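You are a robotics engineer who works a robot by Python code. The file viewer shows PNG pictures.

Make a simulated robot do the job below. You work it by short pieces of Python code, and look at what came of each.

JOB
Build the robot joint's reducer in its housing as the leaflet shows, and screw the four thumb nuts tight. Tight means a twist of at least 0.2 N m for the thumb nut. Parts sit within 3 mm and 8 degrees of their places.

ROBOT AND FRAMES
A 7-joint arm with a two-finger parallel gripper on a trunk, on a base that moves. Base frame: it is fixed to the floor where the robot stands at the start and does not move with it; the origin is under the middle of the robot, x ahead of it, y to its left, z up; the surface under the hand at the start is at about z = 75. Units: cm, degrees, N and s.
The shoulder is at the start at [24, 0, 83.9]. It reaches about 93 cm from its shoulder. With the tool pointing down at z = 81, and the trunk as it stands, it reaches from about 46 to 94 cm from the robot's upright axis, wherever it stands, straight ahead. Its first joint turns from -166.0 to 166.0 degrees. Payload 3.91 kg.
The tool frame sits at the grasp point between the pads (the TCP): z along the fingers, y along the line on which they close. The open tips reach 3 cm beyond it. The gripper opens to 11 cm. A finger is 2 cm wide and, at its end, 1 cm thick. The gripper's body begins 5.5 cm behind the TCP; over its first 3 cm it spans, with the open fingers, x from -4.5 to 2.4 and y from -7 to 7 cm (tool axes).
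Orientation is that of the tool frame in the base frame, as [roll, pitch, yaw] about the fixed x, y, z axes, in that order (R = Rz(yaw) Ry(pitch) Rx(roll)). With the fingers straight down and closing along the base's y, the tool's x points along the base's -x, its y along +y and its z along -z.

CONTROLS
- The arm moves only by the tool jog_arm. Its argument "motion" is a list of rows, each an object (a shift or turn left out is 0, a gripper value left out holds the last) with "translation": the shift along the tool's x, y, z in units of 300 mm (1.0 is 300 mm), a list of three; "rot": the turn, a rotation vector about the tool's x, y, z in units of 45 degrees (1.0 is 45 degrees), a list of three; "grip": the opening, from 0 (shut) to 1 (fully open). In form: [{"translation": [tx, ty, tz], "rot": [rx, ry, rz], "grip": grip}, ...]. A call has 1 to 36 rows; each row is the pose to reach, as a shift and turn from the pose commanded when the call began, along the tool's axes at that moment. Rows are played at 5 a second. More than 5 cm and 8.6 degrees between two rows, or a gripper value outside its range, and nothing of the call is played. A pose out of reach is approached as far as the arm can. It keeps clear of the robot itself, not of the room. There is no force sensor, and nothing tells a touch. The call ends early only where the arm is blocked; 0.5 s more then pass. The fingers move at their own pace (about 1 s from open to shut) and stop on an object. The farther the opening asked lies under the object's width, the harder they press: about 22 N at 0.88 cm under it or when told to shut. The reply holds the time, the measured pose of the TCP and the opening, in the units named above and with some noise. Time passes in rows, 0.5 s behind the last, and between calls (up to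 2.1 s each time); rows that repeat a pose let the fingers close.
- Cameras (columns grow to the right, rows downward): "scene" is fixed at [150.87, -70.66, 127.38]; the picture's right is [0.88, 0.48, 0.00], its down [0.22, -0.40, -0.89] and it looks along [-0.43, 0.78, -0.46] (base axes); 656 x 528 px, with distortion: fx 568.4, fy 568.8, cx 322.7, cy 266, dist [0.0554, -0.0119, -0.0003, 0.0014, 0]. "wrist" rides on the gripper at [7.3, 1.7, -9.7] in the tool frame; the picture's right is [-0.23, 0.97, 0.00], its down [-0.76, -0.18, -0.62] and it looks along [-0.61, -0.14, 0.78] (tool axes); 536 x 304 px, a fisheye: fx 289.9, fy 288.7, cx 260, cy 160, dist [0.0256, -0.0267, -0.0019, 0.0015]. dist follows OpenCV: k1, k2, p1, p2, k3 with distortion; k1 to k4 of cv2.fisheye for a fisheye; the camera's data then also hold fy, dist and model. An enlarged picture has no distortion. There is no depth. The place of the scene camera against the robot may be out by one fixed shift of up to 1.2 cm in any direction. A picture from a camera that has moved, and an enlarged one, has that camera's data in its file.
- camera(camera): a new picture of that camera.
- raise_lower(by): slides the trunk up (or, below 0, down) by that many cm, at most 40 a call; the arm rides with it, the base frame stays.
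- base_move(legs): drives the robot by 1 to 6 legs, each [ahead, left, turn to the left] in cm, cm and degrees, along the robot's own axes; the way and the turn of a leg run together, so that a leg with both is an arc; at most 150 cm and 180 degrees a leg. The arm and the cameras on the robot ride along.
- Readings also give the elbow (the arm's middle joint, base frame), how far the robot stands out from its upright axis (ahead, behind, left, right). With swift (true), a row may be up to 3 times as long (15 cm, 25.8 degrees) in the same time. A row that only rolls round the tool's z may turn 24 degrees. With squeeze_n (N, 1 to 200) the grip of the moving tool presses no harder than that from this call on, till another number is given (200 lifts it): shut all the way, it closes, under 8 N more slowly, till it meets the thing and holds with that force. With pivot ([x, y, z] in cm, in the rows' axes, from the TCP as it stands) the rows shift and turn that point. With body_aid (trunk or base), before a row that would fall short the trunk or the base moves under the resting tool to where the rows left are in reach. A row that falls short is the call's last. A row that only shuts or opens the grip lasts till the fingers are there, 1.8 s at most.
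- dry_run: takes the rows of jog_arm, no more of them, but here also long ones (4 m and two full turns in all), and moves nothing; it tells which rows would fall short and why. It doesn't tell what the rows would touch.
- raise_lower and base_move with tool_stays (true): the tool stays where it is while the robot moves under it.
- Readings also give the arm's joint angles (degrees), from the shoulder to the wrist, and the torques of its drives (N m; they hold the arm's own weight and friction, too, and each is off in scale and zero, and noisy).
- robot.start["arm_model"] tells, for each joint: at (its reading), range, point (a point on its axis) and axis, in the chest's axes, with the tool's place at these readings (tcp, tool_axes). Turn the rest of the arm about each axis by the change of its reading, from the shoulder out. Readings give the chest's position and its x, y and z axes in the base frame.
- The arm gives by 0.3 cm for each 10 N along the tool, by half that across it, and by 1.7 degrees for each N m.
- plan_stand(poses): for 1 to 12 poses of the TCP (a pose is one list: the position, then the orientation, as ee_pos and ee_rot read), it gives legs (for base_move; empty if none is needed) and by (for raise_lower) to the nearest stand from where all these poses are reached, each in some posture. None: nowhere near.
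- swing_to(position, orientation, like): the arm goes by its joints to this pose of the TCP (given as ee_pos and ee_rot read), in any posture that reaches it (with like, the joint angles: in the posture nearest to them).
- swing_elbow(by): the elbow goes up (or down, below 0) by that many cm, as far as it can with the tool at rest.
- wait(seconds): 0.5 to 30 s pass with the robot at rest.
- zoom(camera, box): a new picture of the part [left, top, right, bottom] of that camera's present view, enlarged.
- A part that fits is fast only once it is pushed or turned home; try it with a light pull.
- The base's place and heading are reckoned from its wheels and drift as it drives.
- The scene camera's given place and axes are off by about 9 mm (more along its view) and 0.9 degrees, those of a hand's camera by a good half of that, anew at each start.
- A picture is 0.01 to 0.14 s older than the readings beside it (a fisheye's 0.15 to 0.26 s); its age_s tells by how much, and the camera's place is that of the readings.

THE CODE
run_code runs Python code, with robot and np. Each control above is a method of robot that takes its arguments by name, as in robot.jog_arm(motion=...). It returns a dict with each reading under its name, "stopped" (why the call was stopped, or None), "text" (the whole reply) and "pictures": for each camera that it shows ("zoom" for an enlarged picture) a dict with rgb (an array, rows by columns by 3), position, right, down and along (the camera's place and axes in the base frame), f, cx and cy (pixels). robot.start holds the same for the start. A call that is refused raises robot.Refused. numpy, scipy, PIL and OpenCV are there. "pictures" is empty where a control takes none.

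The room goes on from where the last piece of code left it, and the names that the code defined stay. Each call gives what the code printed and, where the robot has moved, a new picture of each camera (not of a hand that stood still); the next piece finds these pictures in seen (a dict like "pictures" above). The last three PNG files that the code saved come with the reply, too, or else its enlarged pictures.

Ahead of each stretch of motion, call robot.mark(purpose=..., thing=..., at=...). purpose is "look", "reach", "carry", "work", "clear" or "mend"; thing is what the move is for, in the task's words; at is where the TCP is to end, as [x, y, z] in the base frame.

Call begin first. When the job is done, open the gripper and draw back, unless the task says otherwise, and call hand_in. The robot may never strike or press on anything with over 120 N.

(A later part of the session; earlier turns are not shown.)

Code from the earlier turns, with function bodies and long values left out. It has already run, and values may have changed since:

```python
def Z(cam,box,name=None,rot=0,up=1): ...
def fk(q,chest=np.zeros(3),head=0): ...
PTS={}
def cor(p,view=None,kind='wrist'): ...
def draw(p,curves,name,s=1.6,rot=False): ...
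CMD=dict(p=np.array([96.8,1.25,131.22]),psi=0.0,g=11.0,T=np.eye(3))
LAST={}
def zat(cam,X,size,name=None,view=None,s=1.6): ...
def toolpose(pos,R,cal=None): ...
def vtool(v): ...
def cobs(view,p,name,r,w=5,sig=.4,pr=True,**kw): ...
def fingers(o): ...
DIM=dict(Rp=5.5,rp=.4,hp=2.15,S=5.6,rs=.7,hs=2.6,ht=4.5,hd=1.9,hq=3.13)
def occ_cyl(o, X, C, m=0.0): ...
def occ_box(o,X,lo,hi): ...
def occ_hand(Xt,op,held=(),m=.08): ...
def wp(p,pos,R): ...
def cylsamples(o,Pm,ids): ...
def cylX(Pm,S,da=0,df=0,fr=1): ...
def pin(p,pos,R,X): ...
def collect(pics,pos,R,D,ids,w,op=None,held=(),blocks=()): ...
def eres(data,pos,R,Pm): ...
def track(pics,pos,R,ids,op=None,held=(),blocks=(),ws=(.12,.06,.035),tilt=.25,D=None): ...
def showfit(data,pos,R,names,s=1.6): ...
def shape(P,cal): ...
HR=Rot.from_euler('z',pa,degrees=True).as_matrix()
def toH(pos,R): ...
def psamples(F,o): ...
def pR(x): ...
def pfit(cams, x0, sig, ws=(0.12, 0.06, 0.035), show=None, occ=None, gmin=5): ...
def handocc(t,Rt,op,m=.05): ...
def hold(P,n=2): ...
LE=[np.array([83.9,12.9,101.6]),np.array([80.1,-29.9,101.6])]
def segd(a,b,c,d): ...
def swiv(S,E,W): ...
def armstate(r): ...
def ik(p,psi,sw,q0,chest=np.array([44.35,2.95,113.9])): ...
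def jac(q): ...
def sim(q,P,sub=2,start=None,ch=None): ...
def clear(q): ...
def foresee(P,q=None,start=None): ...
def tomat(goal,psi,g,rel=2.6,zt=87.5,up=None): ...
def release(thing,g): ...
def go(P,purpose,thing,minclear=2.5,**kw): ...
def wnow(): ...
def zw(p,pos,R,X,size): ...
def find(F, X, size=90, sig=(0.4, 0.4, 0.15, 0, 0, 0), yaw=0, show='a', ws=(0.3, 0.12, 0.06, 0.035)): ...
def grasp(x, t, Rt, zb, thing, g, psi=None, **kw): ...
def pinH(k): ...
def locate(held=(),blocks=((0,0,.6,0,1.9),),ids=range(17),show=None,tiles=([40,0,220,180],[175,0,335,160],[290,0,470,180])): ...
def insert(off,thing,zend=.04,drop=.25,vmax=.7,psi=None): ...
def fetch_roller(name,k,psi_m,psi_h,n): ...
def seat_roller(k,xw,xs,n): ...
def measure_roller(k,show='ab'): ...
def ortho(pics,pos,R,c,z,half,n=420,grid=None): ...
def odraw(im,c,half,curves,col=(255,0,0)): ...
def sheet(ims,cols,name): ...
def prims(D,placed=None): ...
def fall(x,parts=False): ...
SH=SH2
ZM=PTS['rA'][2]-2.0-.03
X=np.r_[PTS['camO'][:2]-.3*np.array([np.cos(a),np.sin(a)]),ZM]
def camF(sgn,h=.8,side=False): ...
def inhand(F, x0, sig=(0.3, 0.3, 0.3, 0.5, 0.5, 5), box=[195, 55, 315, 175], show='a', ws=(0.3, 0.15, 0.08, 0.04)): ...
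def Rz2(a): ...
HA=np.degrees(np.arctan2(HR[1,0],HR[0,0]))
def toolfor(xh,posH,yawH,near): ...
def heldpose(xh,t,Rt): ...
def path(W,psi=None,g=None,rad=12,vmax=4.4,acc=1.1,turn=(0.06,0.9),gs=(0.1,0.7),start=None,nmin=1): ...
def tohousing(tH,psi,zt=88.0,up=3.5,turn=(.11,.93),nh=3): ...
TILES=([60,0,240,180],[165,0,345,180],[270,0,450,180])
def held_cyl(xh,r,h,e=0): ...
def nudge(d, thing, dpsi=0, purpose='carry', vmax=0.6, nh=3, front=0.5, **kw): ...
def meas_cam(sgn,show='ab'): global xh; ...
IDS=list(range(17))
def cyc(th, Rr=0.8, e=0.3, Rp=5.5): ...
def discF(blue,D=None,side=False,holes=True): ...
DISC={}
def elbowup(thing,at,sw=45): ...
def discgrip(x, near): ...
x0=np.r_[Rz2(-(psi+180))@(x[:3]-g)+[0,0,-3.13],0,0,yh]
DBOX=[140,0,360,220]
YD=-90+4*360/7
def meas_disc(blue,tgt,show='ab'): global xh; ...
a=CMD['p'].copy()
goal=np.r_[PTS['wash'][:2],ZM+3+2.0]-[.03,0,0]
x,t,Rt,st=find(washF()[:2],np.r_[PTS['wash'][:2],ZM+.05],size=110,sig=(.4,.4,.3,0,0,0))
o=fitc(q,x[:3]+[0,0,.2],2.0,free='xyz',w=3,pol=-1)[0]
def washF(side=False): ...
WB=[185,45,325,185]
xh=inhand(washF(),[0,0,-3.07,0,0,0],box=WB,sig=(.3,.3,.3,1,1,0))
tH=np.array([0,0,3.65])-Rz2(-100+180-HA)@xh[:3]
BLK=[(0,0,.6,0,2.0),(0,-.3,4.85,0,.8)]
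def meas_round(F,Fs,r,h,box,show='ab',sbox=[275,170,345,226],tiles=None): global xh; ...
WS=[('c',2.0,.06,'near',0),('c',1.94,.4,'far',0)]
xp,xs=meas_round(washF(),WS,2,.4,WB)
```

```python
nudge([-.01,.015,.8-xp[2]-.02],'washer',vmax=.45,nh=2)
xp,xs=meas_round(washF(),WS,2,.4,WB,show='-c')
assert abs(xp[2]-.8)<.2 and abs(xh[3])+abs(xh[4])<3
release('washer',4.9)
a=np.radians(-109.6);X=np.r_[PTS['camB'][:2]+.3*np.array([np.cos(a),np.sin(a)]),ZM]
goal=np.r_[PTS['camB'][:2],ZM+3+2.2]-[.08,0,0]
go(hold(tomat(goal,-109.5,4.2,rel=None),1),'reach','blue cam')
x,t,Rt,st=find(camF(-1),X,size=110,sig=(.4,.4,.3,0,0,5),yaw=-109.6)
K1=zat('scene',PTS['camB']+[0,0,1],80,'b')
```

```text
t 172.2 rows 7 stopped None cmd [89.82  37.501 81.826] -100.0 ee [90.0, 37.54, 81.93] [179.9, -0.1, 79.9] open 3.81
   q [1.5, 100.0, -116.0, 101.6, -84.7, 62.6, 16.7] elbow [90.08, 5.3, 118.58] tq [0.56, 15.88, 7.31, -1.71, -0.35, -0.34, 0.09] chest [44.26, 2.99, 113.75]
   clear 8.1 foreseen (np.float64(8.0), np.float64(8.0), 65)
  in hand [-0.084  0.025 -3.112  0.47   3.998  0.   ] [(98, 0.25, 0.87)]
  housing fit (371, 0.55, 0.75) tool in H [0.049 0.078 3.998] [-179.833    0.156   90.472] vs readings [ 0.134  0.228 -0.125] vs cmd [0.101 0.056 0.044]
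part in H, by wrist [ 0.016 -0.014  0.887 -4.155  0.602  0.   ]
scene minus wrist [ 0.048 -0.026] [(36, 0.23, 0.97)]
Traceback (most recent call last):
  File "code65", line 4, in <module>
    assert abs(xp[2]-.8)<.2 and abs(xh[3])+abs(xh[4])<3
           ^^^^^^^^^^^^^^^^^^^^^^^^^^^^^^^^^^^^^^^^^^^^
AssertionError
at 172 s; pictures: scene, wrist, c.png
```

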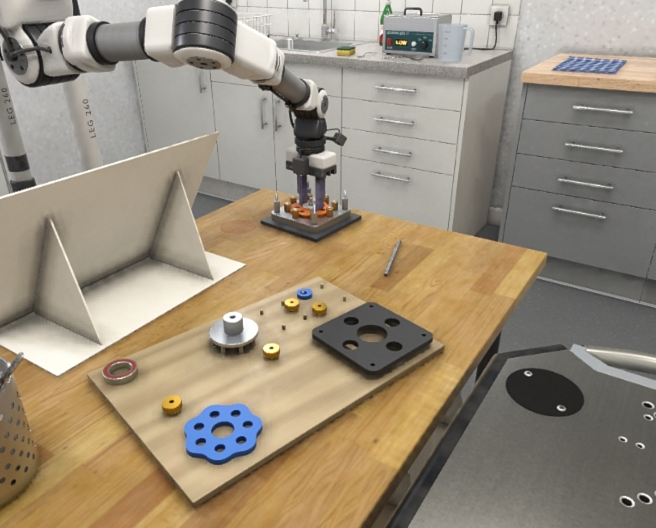

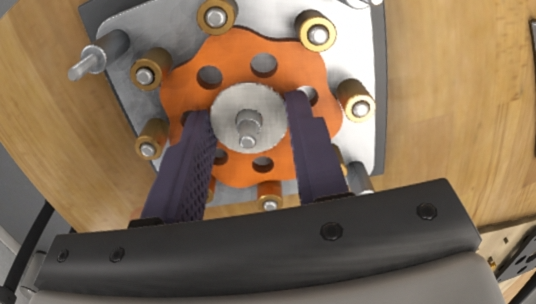

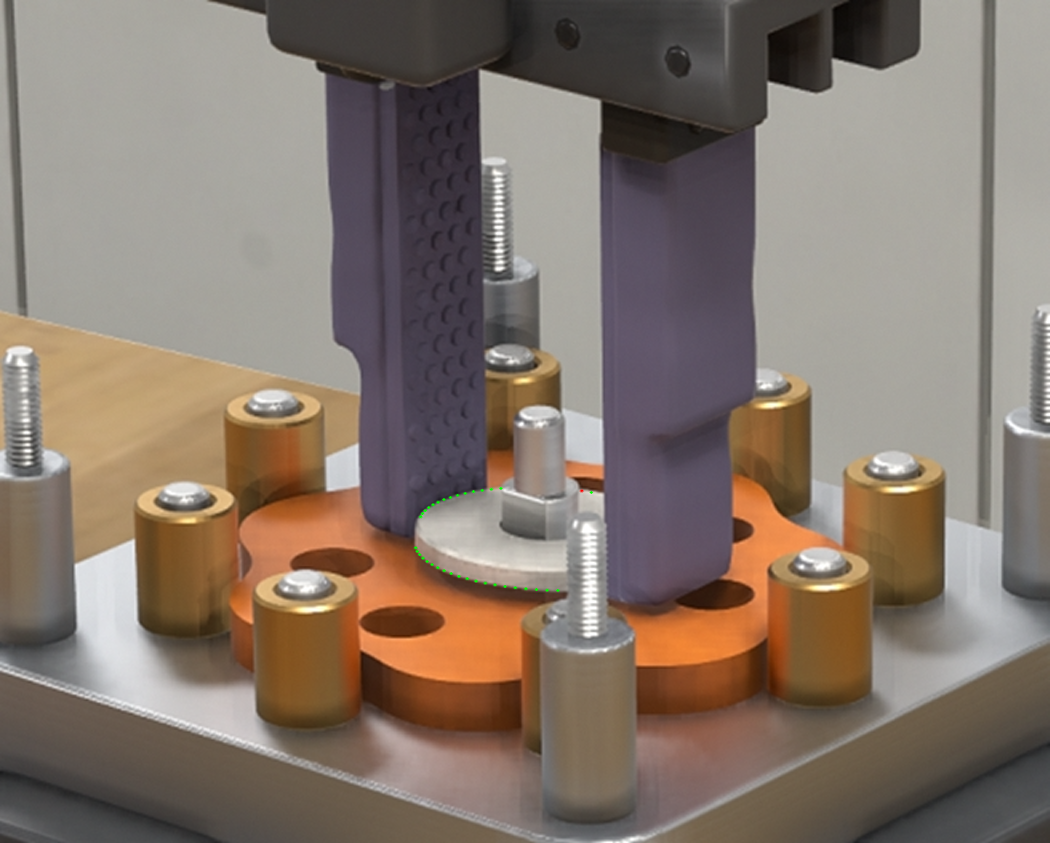

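```python
release('washer',4.9)
a=np.radians(-109.6);X=np.r_[PTS['camB'][:2]+.3*np.array([np.cos(a),np.sin(a)]),ZM]
goal=np.r_[PTS['camB'][:2],ZM+3+2.2]-[.08,0,0]
go(hold(tomat(goal,-109.5,4.2,rel=None),1),'reach','blue cam')
x,t,Rt,st=find(camF(-1),X,size=110,sig=(.4,.4,.3,0,0,5),yaw=-109.6)
zs=Z('scene',[275,175,345,231]);print(pfit([(zs,*SH,WS,1)],[0,0,.8,0,0,0],[.05,.05,.1,2,2,0],show='b'))
print(pfit([(zs,*SH,discF(0)[:1]+discF(0)[2:],1)],[0,-.25,0,0,0,YD],[.1,.1,.01,0,0,1]))
```

```text
t 176.7 rows 18 stopped None cmd [106.444   5.274  81.269] -109.5 ee [106.64, 5.09, 81.27] [-180.0, -0.2, 70.4] open 4.23
   q [39.6, 99.9, -118.0, 95.3, -81.5, 61.4, -19.5] elbow [83.92, -17.52, 118.65] tq [0.82, 17.5, 8.45, -1.44, 0.03, -0.04, 0.1] chest [44.28, 3.0, 113.75]
   clear 9.5 foreseen (np.float64(8.3), np.float64(9.6), 63)
  found [ 106.494    5.018   76.108    0.       0.    -111.019] [(138, 0.14, 0.96)] vs map [0.071 0.028 0.039] tool [106.571   5.192  81.203] tool-cmd [ 0.127 -0.081 -0.067]
(array([ 0.001,  0.004,  0.845,  0.306, -0.074,  0.   ]), [(1, 0.08, 1.0)])
(array([  0.033,  -0.24 ,  -0.   ,   0.   ,   0.   , 115.822]), [(71, 0.21, 0.92)])
at 177 s; pictures: scene, wrist, a.png, b.png
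```

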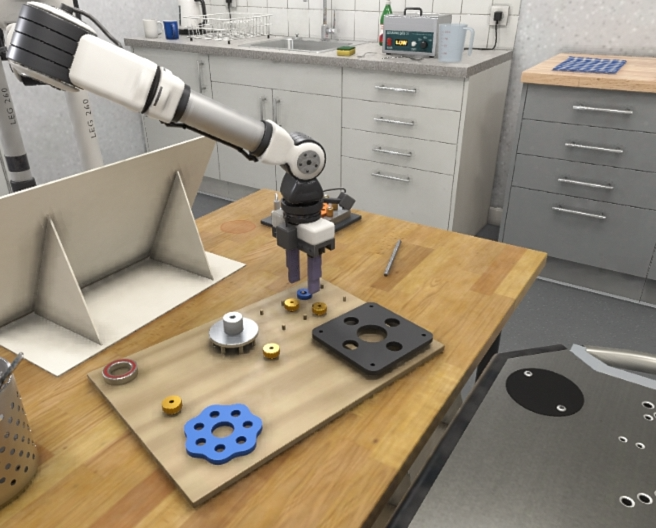

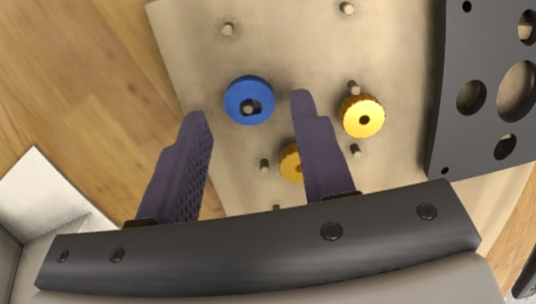

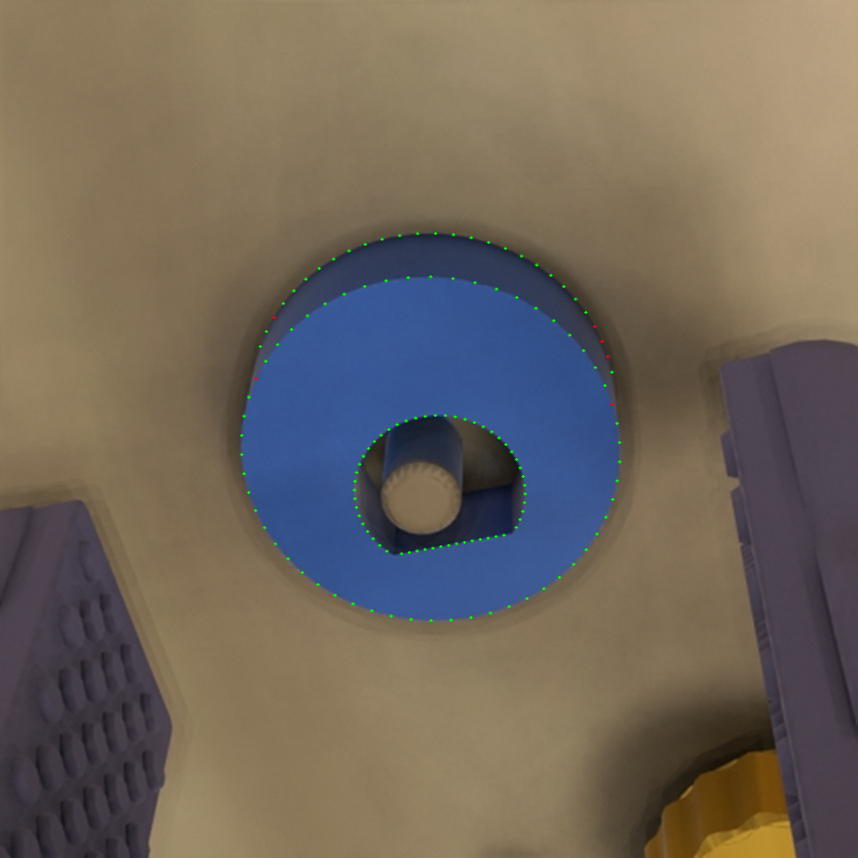

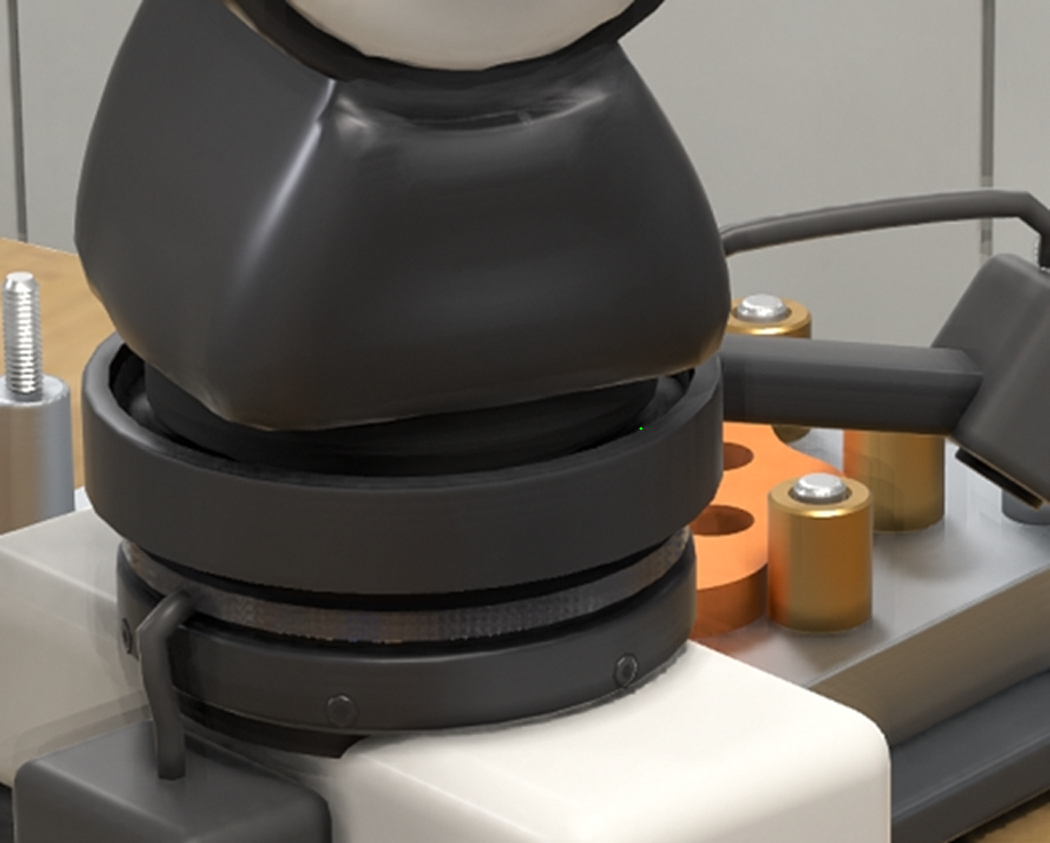

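```python
xc=x.copy();xc[:2]-=.3*np.array([np.cos(np.radians(x[5])),np.sin(np.radians(x[5]))])
grasp(xc,t,Rt,3.14,'blue cam',1.8)
yh=x[5]-(CMD['psi']+180);uh=np.array([np.cos(np.radians(yh)),np.sin(np.radians(yh))])
xh=inhand(camF(-1),np.r_[.3*uh,-3.14,0,0,yh],show='c')
assert 2.55<LAST['opening']<2.85
OFFH=np.array([.07,.03,0.])
tH,psi=toolfor(xh,[0,-.02,3.7],-90,-100);print(tH,psi)
go(tohousing(tH,psi),'carry','blue cam')
BLK=[(0,0,.6,0,2.0),(0,-.3,4.85,0,.8)]
xp=meas_cam(-1)
```

```text
t 178.4 rows 5 stopped None cmd [106.469   5.375  79.315] -109.5 ee [106.6, 5.37, 79.2] [-180.0, -0.2, 70.4] open 2.69
   q [38.7, 98.0, -119.4, 94.1, -82.9, 60.3, -19.2] elbow [84.59, -17.37, 117.2] tq [0.88, 17.58, 7.76, -0.72, 0.01, -0.03, 0.04] chest [44.28, 3.01, 113.75]
   clear 8.5 foreseen (np.float64(8.5), np.float64(8.5), 63)
  in hand [  -0.379   -0.02    -3.142    0.046   -0.051 -181.623] [(117, 0.11, 0.98)]
[-0.031  0.358  6.842] -99.19862254109674
t 182.1 rows 18 stopped None cmd [89.825 37.817 84.713] -99.2 ee [89.91, 37.87, 84.8] [179.9, -0.2, 81.0] open 2.68
   q [2.0, 102.3, -113.6, 102.4, -82.3, 64.5, 15.2] elbow [90.0, 4.74, 120.0] tq [0.83, 16.81, 8.5, -0.96, 0.07, -0.03, 0.03] chest [44.28, 2.89, 114.0]
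   clear 9.7 foreseen (np.float64(8.7), np.float64(9.5), 66)
  housing fit (454, 0.42, 0.8) tool in H [0.025 0.418 6.835] [179.892  -0.007  91.592] vs readings [ 0.068  0.109 -0.029] vs cmd [ 0.136  0.078 -0.007]
  in hand [  -0.384    0.024   -3.145    0.027    0.088 -181.523] [(105, 0.12, 0.96)]
cam in H [  0.018   0.033   3.69   -0.078  -0.083 -89.931]
scene minus wrist [ 0.014 -0.015] [(58, 0.15, 0.98)]
at 182 s; pictures: scene, wrist, c.png, a.png, b.png
```

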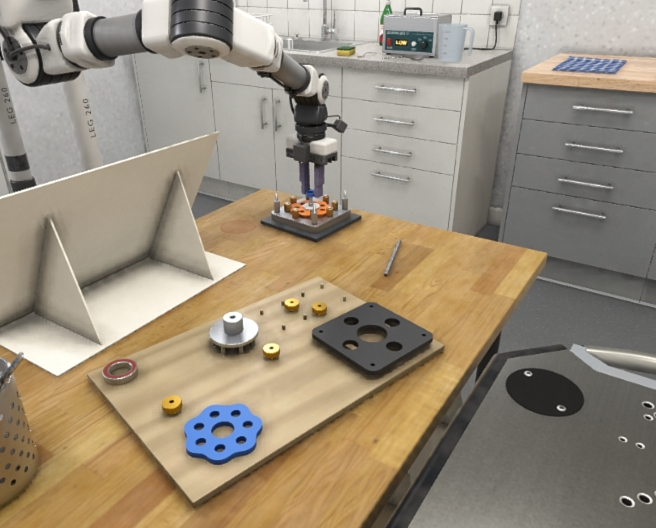

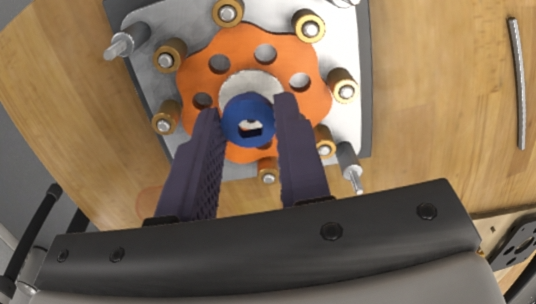

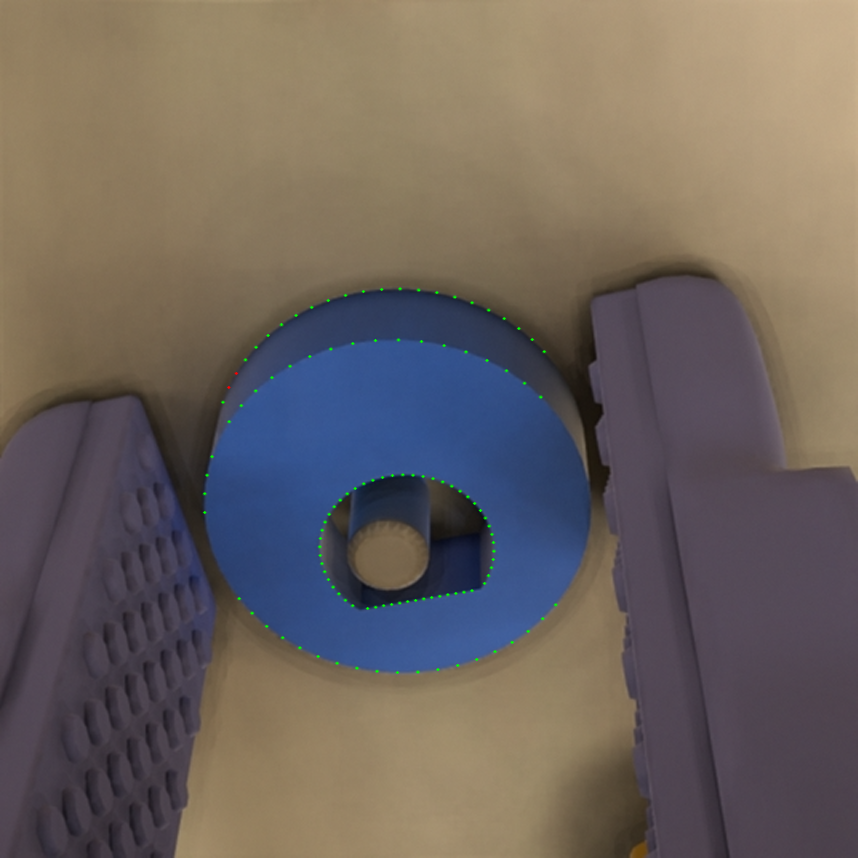

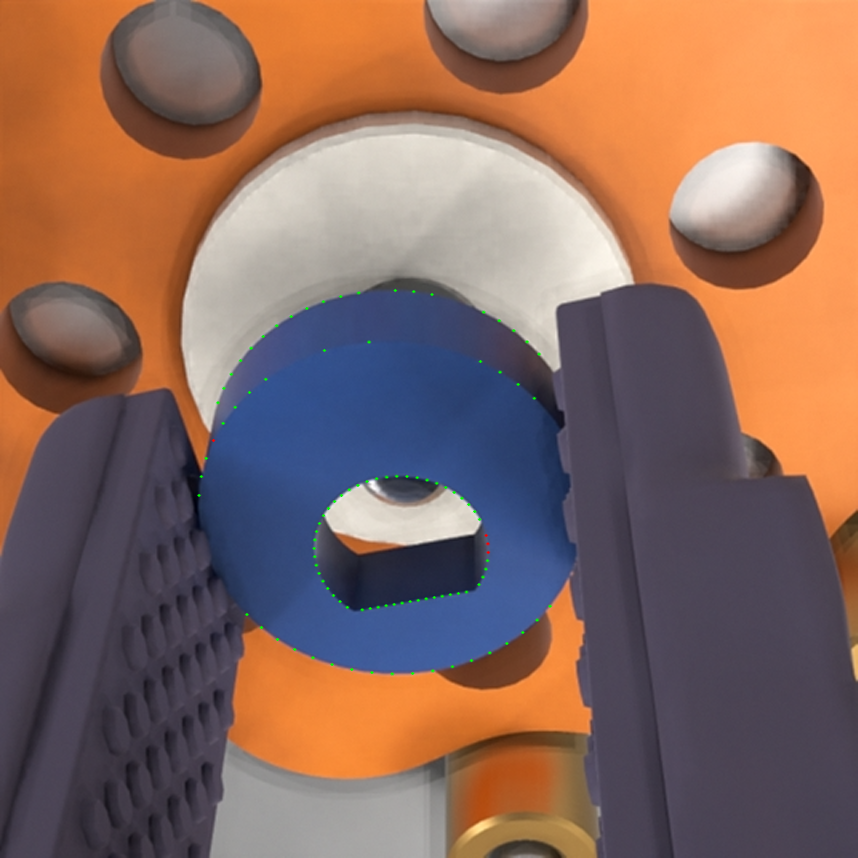

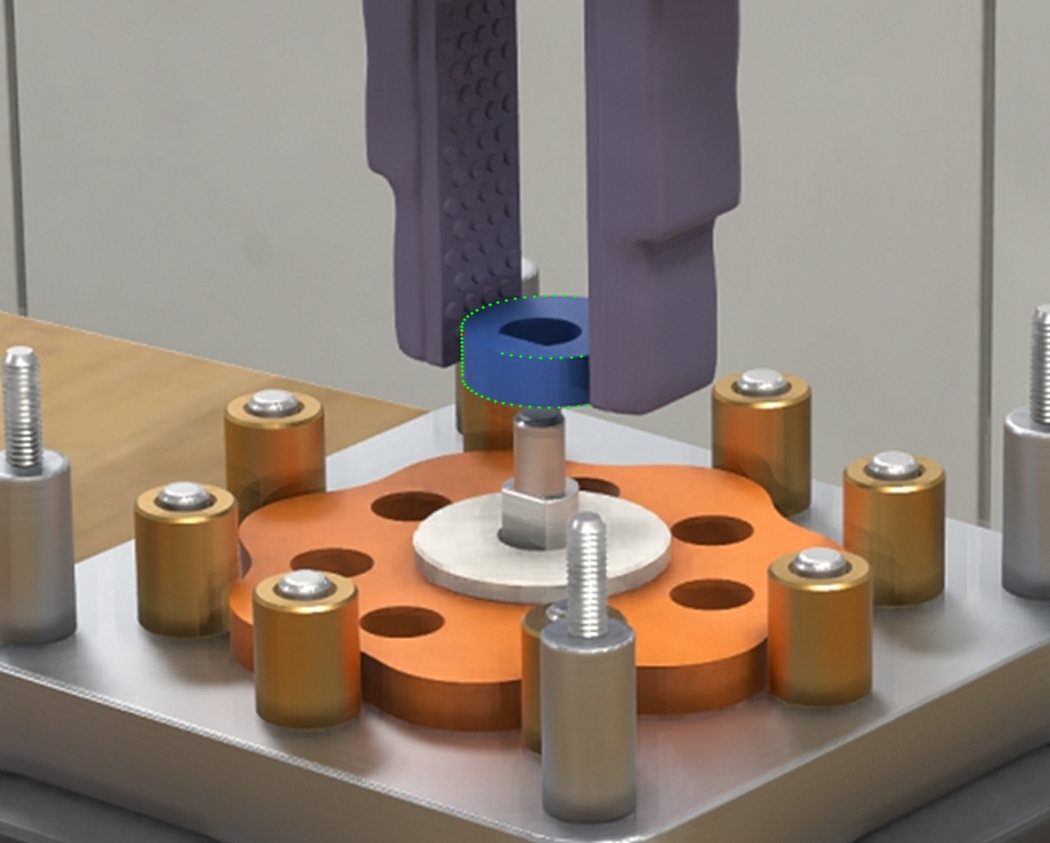

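```python
nudge([-.035,0,2.1-xp[2]],'blue cam')
xp=meas_cam(-1)
```

```text
t 183.6 rows 7 stopped None cmd [89.791 37.823 83.123] -99.2 ee [89.94, 37.84, 83.13] [179.9, -0.1, 80.9] open 2.68
   q [1.4, 100.8, -115.0, 101.6, -83.7, 63.6, 15.5] elbow [89.93, 5.02, 119.16] tq [0.67, 16.72, 9.08, -1.63, -0.24, -0.51, 0.03] chest [44.28, 2.87, 114.0]
   clear 8.7 foreseen (np.float64(8.8), np.float64(8.8), 65)
  housing fit (433, 0.46, 0.79) tool in H [0.031 0.414 5.206] [179.895   0.129  91.533] vs readings [0.027 0.148 0.014] vs cmd [ 0.175  0.067 -0.046]
  in hand [  -0.384    0.027   -3.147    0.098    0.004 -181.72 ] [(102, 0.12, 0.86)]
cam in H [  0.021   0.022   2.06   -0.134  -0.011 -90.186]
scene minus wrist [ 0.027 -0.006] [(58, 0.22, 0.97)]
at 184 s; pictures: scene, wrist, a.png, b.png
```

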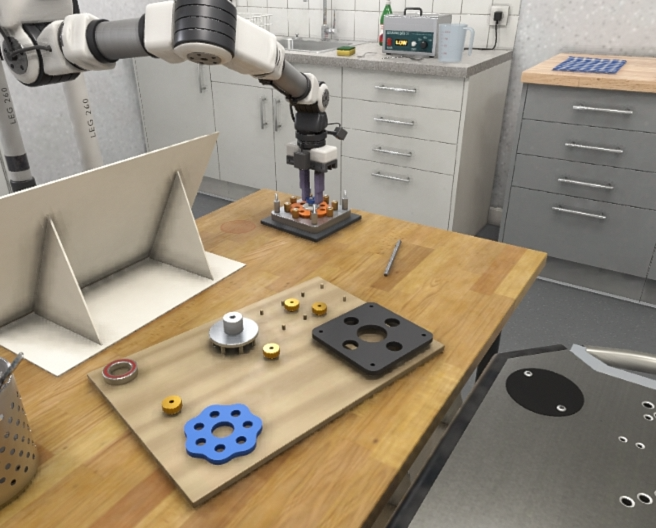

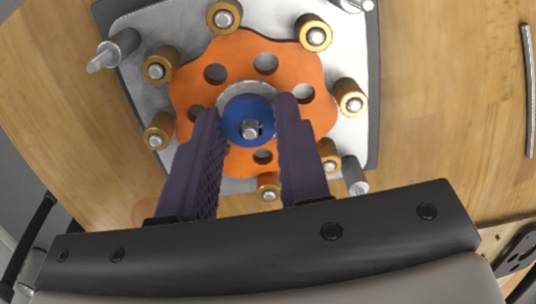

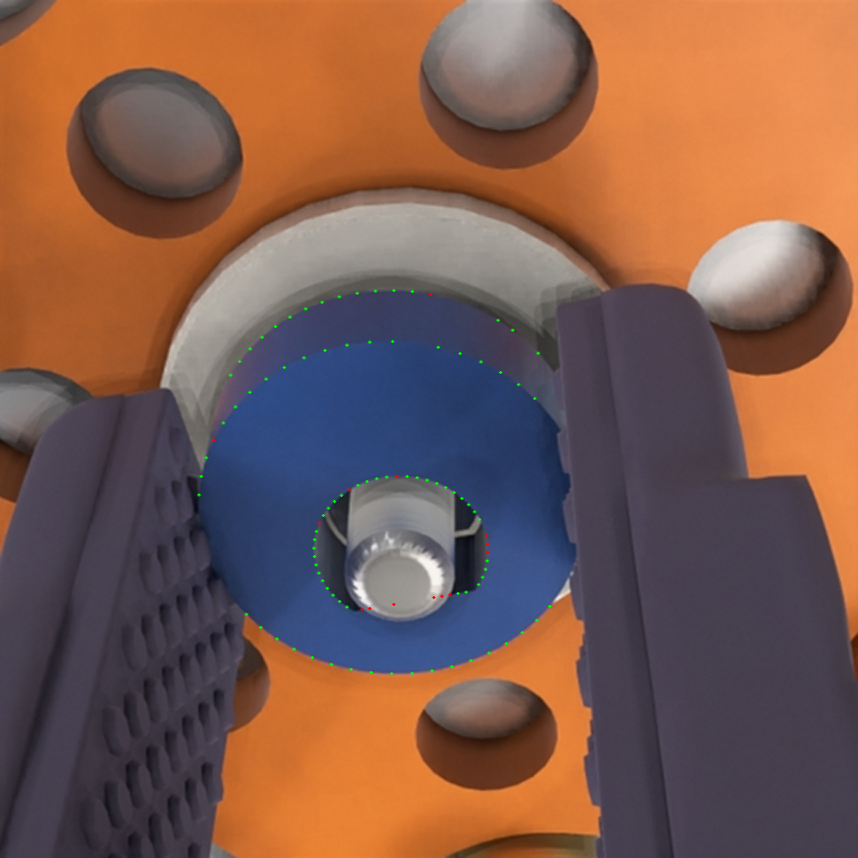

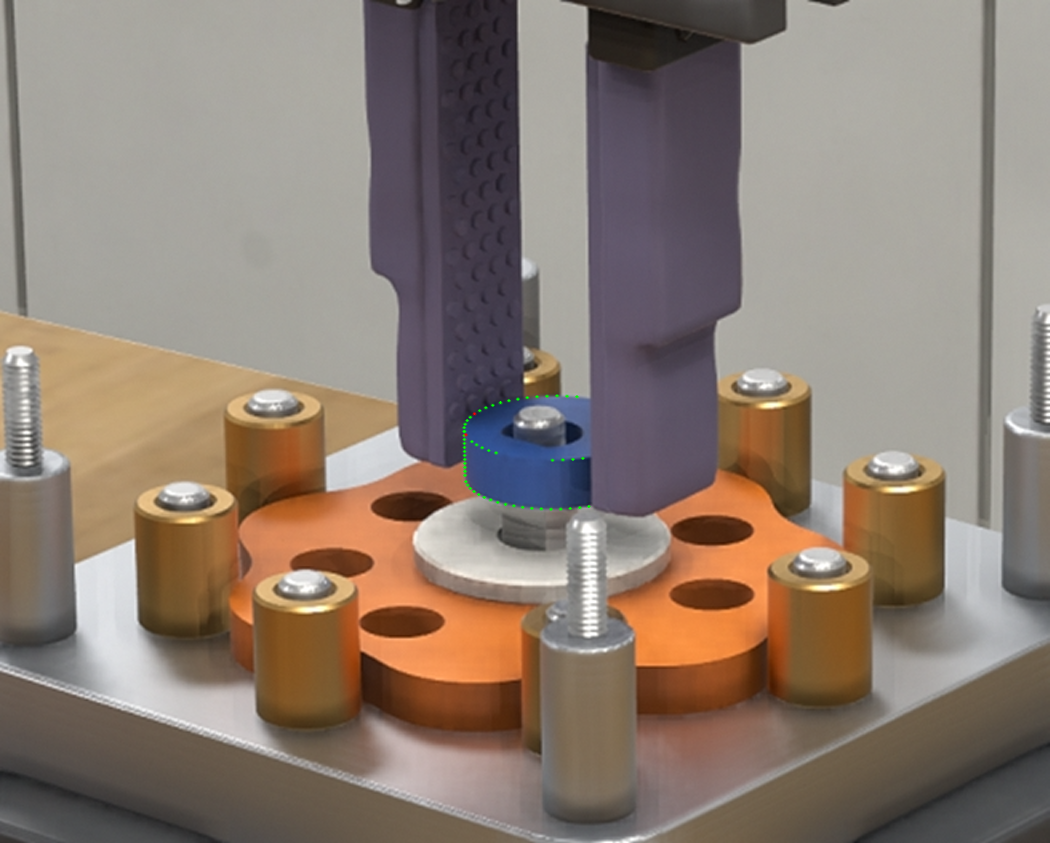

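```python
a=CMD['p'].copy()
P=[(a+HR@np.array(d),CMD['psi'],CMD['g']) for d in ([-.015,-.02,-.08],[-.025,-.03,-.22],[-.025,-.03,-.4])]
go(hold(P,2),'carry','blue cam')
xp=meas_cam(-1,show='--')
if xp[2]<1.8:
    nudge([-xp[0]*.5,-.02-xp[1],1.13-xp[2]-.03],'blue cam',nh=2)
    xp=meas_cam(-1)
```

```text
t 184.7 rows 5 stopped None cmd [89.76  37.798 82.723] -99.2 ee [89.82, 37.79, 82.71] [179.9, -0.2, 81.0] open 2.68
   q [1.3, 100.5, -115.3, 101.6, -84.1, 63.2, 15.7] elbow [90.26, 5.15, 119.12] tq [1.02, 15.49, 7.86, -0.25, -0.09, -0.17, 0.06] chest [44.28, 2.89, 114.0]
   clear 8.5 foreseen (np.float64(8.5), np.float64(8.5), 65)
  housing fit (435, 0.46, 0.78) tool in H [-0.002  0.407  4.883] [179.84    0.042  91.55 ] vs readings [0.109 0.049 0.005] vs cmd [0.171 0.091 0.032]
  in hand [  -0.382    0.026   -3.144    0.123   -0.042 -181.704] [(105, 0.13, 0.9)]
cam in H [ -0.009   0.022   1.739   0.     -0.037 -90.154]
scene minus wrist [0.018 0.067] [(54, 0.17, 0.98)]
t 185.8 rows 5 stopped None cmd [89.757 37.756 82.084] -99.2 ee [89.89, 37.78, 82.17] [179.9, -0.2, 81.0] open 2.68
   q [1.2, 100.1, -115.7, 101.4, -84.5, 62.9, 15.7] elbow [90.14, 5.07, 118.63] tq [0.3, 14.47, 6.71, -0.36, 0.12, -0.24, 0.02] chest [44.25, 2.86, 114.02]
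   clear 8.2 foreseen (np.float64(8.2), np.float64(8.2), 65)
  housing fit (420, 0.53, 0.78) tool in H [-0.032  0.358  4.345] [179.898   0.027  91.505] vs readings [-0.005  0.201 -0.022] vs cmd [0.136 0.092 0.133]
  in hand [  -0.378    0.028   -3.137    0.081   -0.119 -182.708] [(102, 0.26, 0.77)]
cam in H [ -0.044  -0.021   1.208   0.092  -0.019 -91.203]
scene minus wrist [0.025 0.004] [(47, 0.18, 0.98)]
at 186 s; pictures: scene, wrist, a.png, b.png
```

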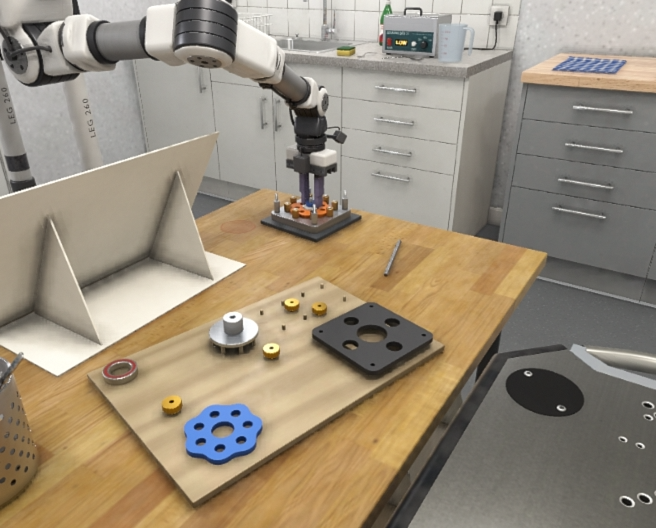

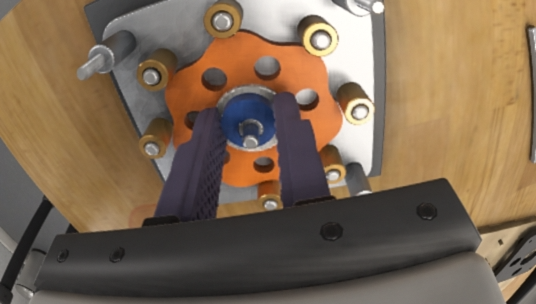

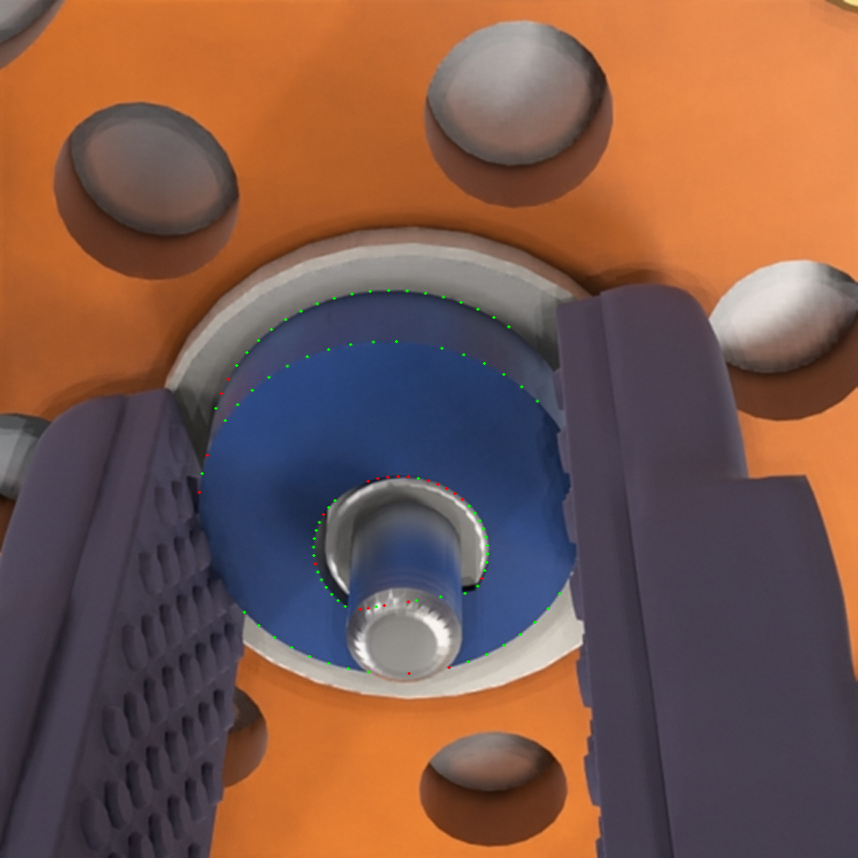

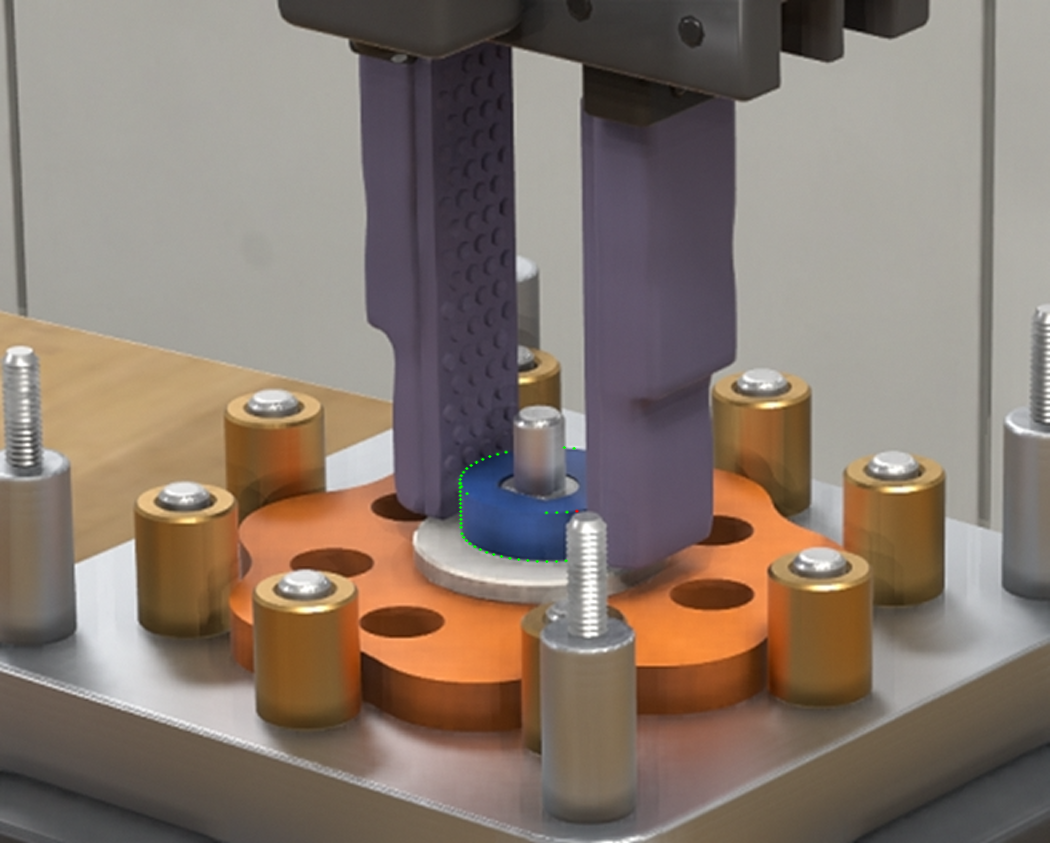

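```python
release('blue cam',3.7)
def discgripB(x,near):
    c=[(x[5]+9.64+360/7*k) for k in range(-14,14)];ax=min(c,key=lambda a:abs(a+90-near));return x[:3]+Rz2(ax)@[-.045,.277,0],ax+90
g,psi=discgripB(DISC['dB'],-88);goal=np.r_[g[:2],ZM+3+2.6]-[.03,0,0];print(goal,psi)
P=hold(tomat(goal,psi,10.9,rel=None),1);f=foresee(P+path([goal-[0,0,2.5]],start=P[-1]));print(f)
if f[0]<3.2:
    elbowup('blue disc',goal,48);print(foresee(P+path([goal-[0,0,2.5]],start=P[-1])))
go(P,'reach','blue disc')
p,pos,R=wnow();t,Rt=toolpose(pos,R);z=Z('wrist',[150,0,350,200])
x,st=pfit([(z,pos,R,discF(1),1)],DISC['dB']-[0,0,.1,0,0,0],(.4,.4,.3,.3,.3,3),occ=handocc(t,Rt,LAST['opening']),show='a',ws=(.3,.15,.08,.04));print(x,st,t,'tips over mat',t[2]-3-x[2])
zs=Z('scene',[275,175,345,231]);xcb,s_=pfit([(zs,*SH,camF(-1,side=True),1)],[0,0,1.2,0,0,-90],[.1,.1,.01,0,0,0],show='b');print('blue cam',xcb,s_)
print('orange disc',pfit([(zs,*SH,discF(0)[:1]+discF(0)[2:],1)],[0,-.25,0,0,0,YD],[.1,.1,.001,0,0,1]))
```

```text
[114.403 -29.186  81.669] -87.97824127329392
(np.float64(1.8), np.float64(1.8), 68, array([  48.,   87., -114.,   43.,  -74.,   71.,  -99.]))
elbow up 6.3 [89.88, 37.8, 82.12] [88.18, 9.24, 124.56] [-5.9, 111.2, -128.3, 101.4, -71.9, 50.2, 12.5]
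(np.float64(2.4), np.float64(2.4), 64, array([  47.,   88., -118.,   42.,  -70.,   70., -100.]))
t 192.8 rows 26 stopped None cmd [114.403 -29.186  81.669] -87.98 ee [114.46, -29.36, 81.68] [180.0, 0.1, 91.8] open 10.71
   q [48.8, 89.4, -114.4, 44.8, -72.5, 72.6, -98.5] elbow [80.13, -21.93, 111.74] tq [1.05, 22.65, 6.25, -1.82, 0.02, -0.06, 0.08] chest [44.34, 2.91, 113.73]
   clear 3.5 foreseen (np.float64(4.0), np.float64(4.0), 64)
[114.604 -28.807  76.188   0.117   0.031  69.447] [(372, 0.22, 1.0)] [114.496 -29.207  81.779] tips over mat 2.5903902091017414
blue cam [ -0.01   -0.034   1.199   0.      0.    -90.   ] [(98, 0.15, 0.99)]
orange disc (array([  0.037,  -0.245,  -0.   ,   0.   ,   0.   , 115.923]), [(233, 0.19, 0.98)])
at 193 s; pictures: scene, wrist, a.png, b.png
```

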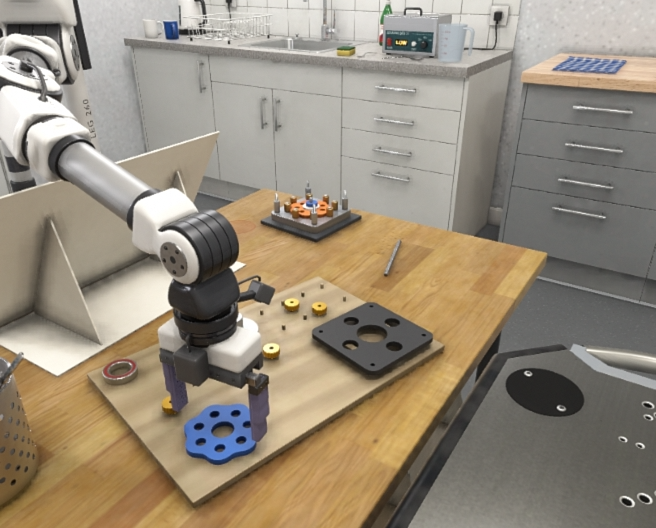

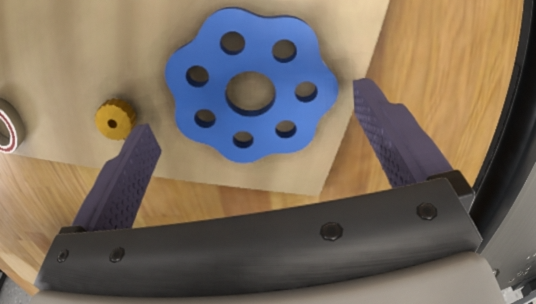

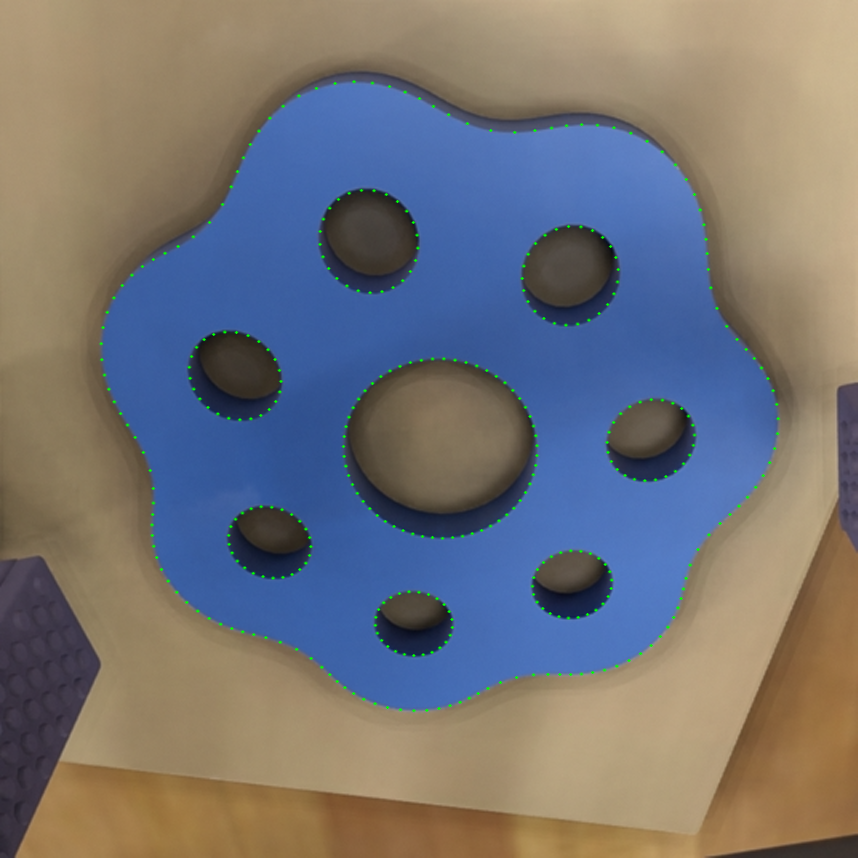

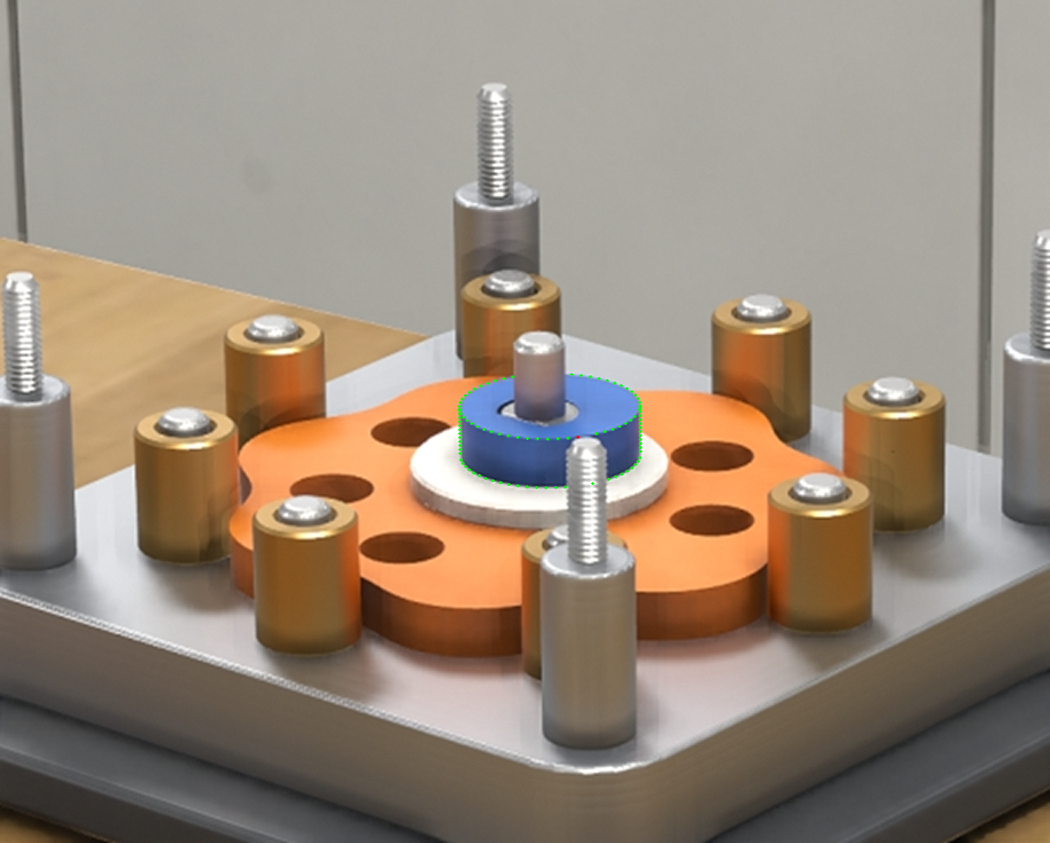

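```python
elbowup('blue disc',goal,38)
p,pos,R=wnow();t,Rt=toolpose(pos,R);z=Z('wrist',[150,0,350,200])
x,st=pfit([(z,pos,R,discF(1),1)],x,(.4,.4,.3,.3,.3,3),occ=handocc(t,Rt,LAST['opening']),ws=(.3,.15,.08,.04));print(x,st,t,'tips over mat',t[2]-3-x[2])
g,psi=discgripB(x,CMD['psi']);yt=np.degrees(np.arctan2(Rt[1,0],Rt[0,0]));dpsi=(psi+180-yt+180)%360-180;print(g,psi,dpsi)
grasp(np.r_[g,0,0,0],t,Rt,3.13,'blue disc',8.7,psi=CMD['psi']+dpsi)
yh=x[5]-(psi+180);x0=np.r_[Rz2(-(psi+180))@(x[:3]-g)+[0,0,-3.13],0,0,yh]
xh=inhand(discF(1),x0,box=DBOX,sig=(.3,.3,.3,1,1,3));print(x0)
```

```text
elbow up 4.2 [114.53, -29.25, 81.68] [81.92, -20.41, 114.5] [45.2, 90.5, -126.5, 41.9, -60.8, 66.9, -101.4]
[114.549 -28.878  76.12    0.134   0.097  69.412] [(372, 0.22, 1.0)] [114.5   -29.214  81.588] tips over mat 2.4687795793580847
[114.603 -29.153  76.12 ] -88.09125538874201 0.06294680723794954
(np.float64(1.7), np.float64(1.7), 55, array([  44.,   88., -127.,   38.,  -61.,   66., -103.])) every row is in reach
Traceback (most recent call last):
  File "code71", line 6, in <module>
    grasp(np.r_[g,0,0,0],t,Rt,3.13,'blue disc',8.7,psi=CMD['psi']+dpsi)
    ~~~~~^^^^^^^^^^^^^^^^^^^^^^^^^^^^^^^^^^^^^^^^^^^^^^^^^^^^^^^^^^^^^^
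  File "code31", line 7, in grasp
    return go(P,'reach',thing,**kw)
  File "code30", line 6, in go
    if f[0]<minclear or 'every row' not in d: print(f,d);raise RuntimeError('not safe')
                                                         ^^^^^^^^^^^^^^^^^^^^^^^^^^^^^^
RuntimeError: not safe
at 194 s; pictures: scene, wrist, 490_zoom.png
```

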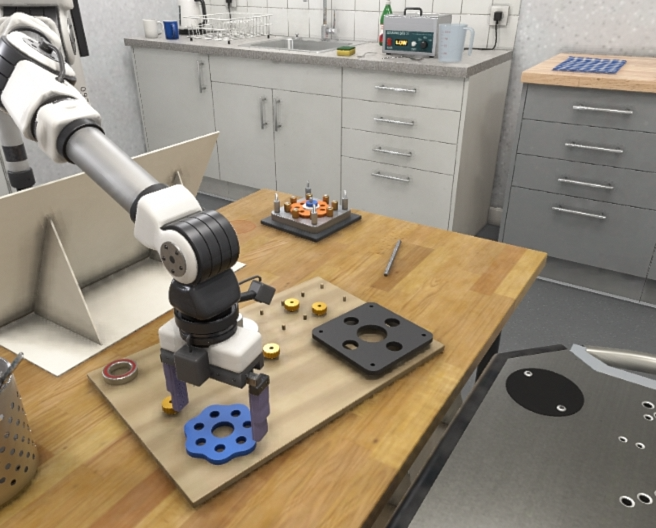

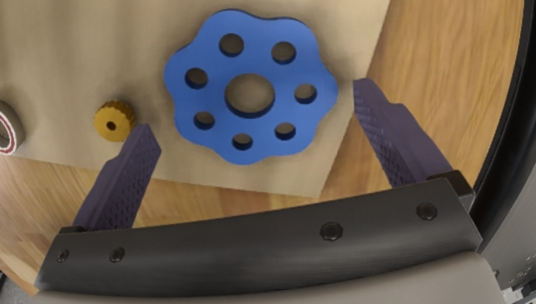

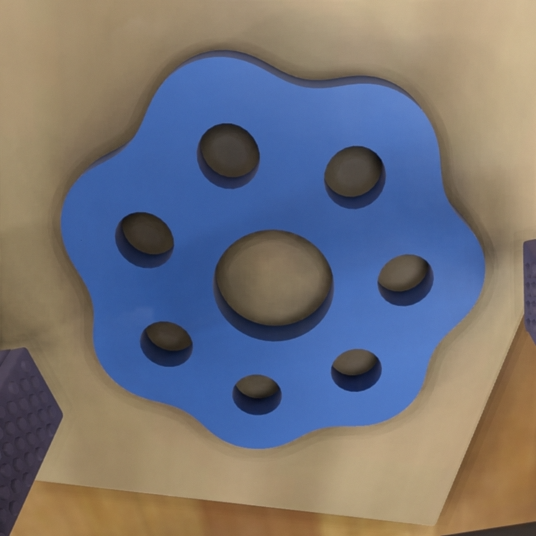

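```python
z=Z('scene',[0,0,300,240]);q=cor(z,'S');_,_,PP,AA=fk(LAST['joint angles'],np.array(LAST['chest position']));print(PP,AA[3],clear(LAST['joint angles']))
def ring(c,ax,r):
    u=np.cross(ax,[0,0,1]);u/=np.linalg.norm(u);v=np.cross(ax,u);a=np.linspace(0,2*np.pi,40)[:,None];return c+r*(u*np.cos(a)+v*np.sin(a))
fa=(PP[5]-PP[3])/np.linalg.norm(PP[5]-PP[3])
draw(q,[PP[[1,3,5,6]],np.array(LE),ring(PP[3]+6*AA[3],AA[3],5),ring(PP[3]-6*AA[3],AA[3],5),ring(PP[3]+14*fa,fa,5.2)],'a')
```

```text
[[ 54.31    2.93  126.37 ]
 [ 54.31    2.93  116.37 ]
 [ 61.916  -4.731 116.469]
 [ 81.697 -20.629 114.585]
 [ 92.31  -25.532 111.667]
 [114.53  -29.263 102.104]
 [114.542 -29.261  95.104]] [0.417 0.424 0.804] 3.5467640009238313
at 194 s; pictures: a.png
```

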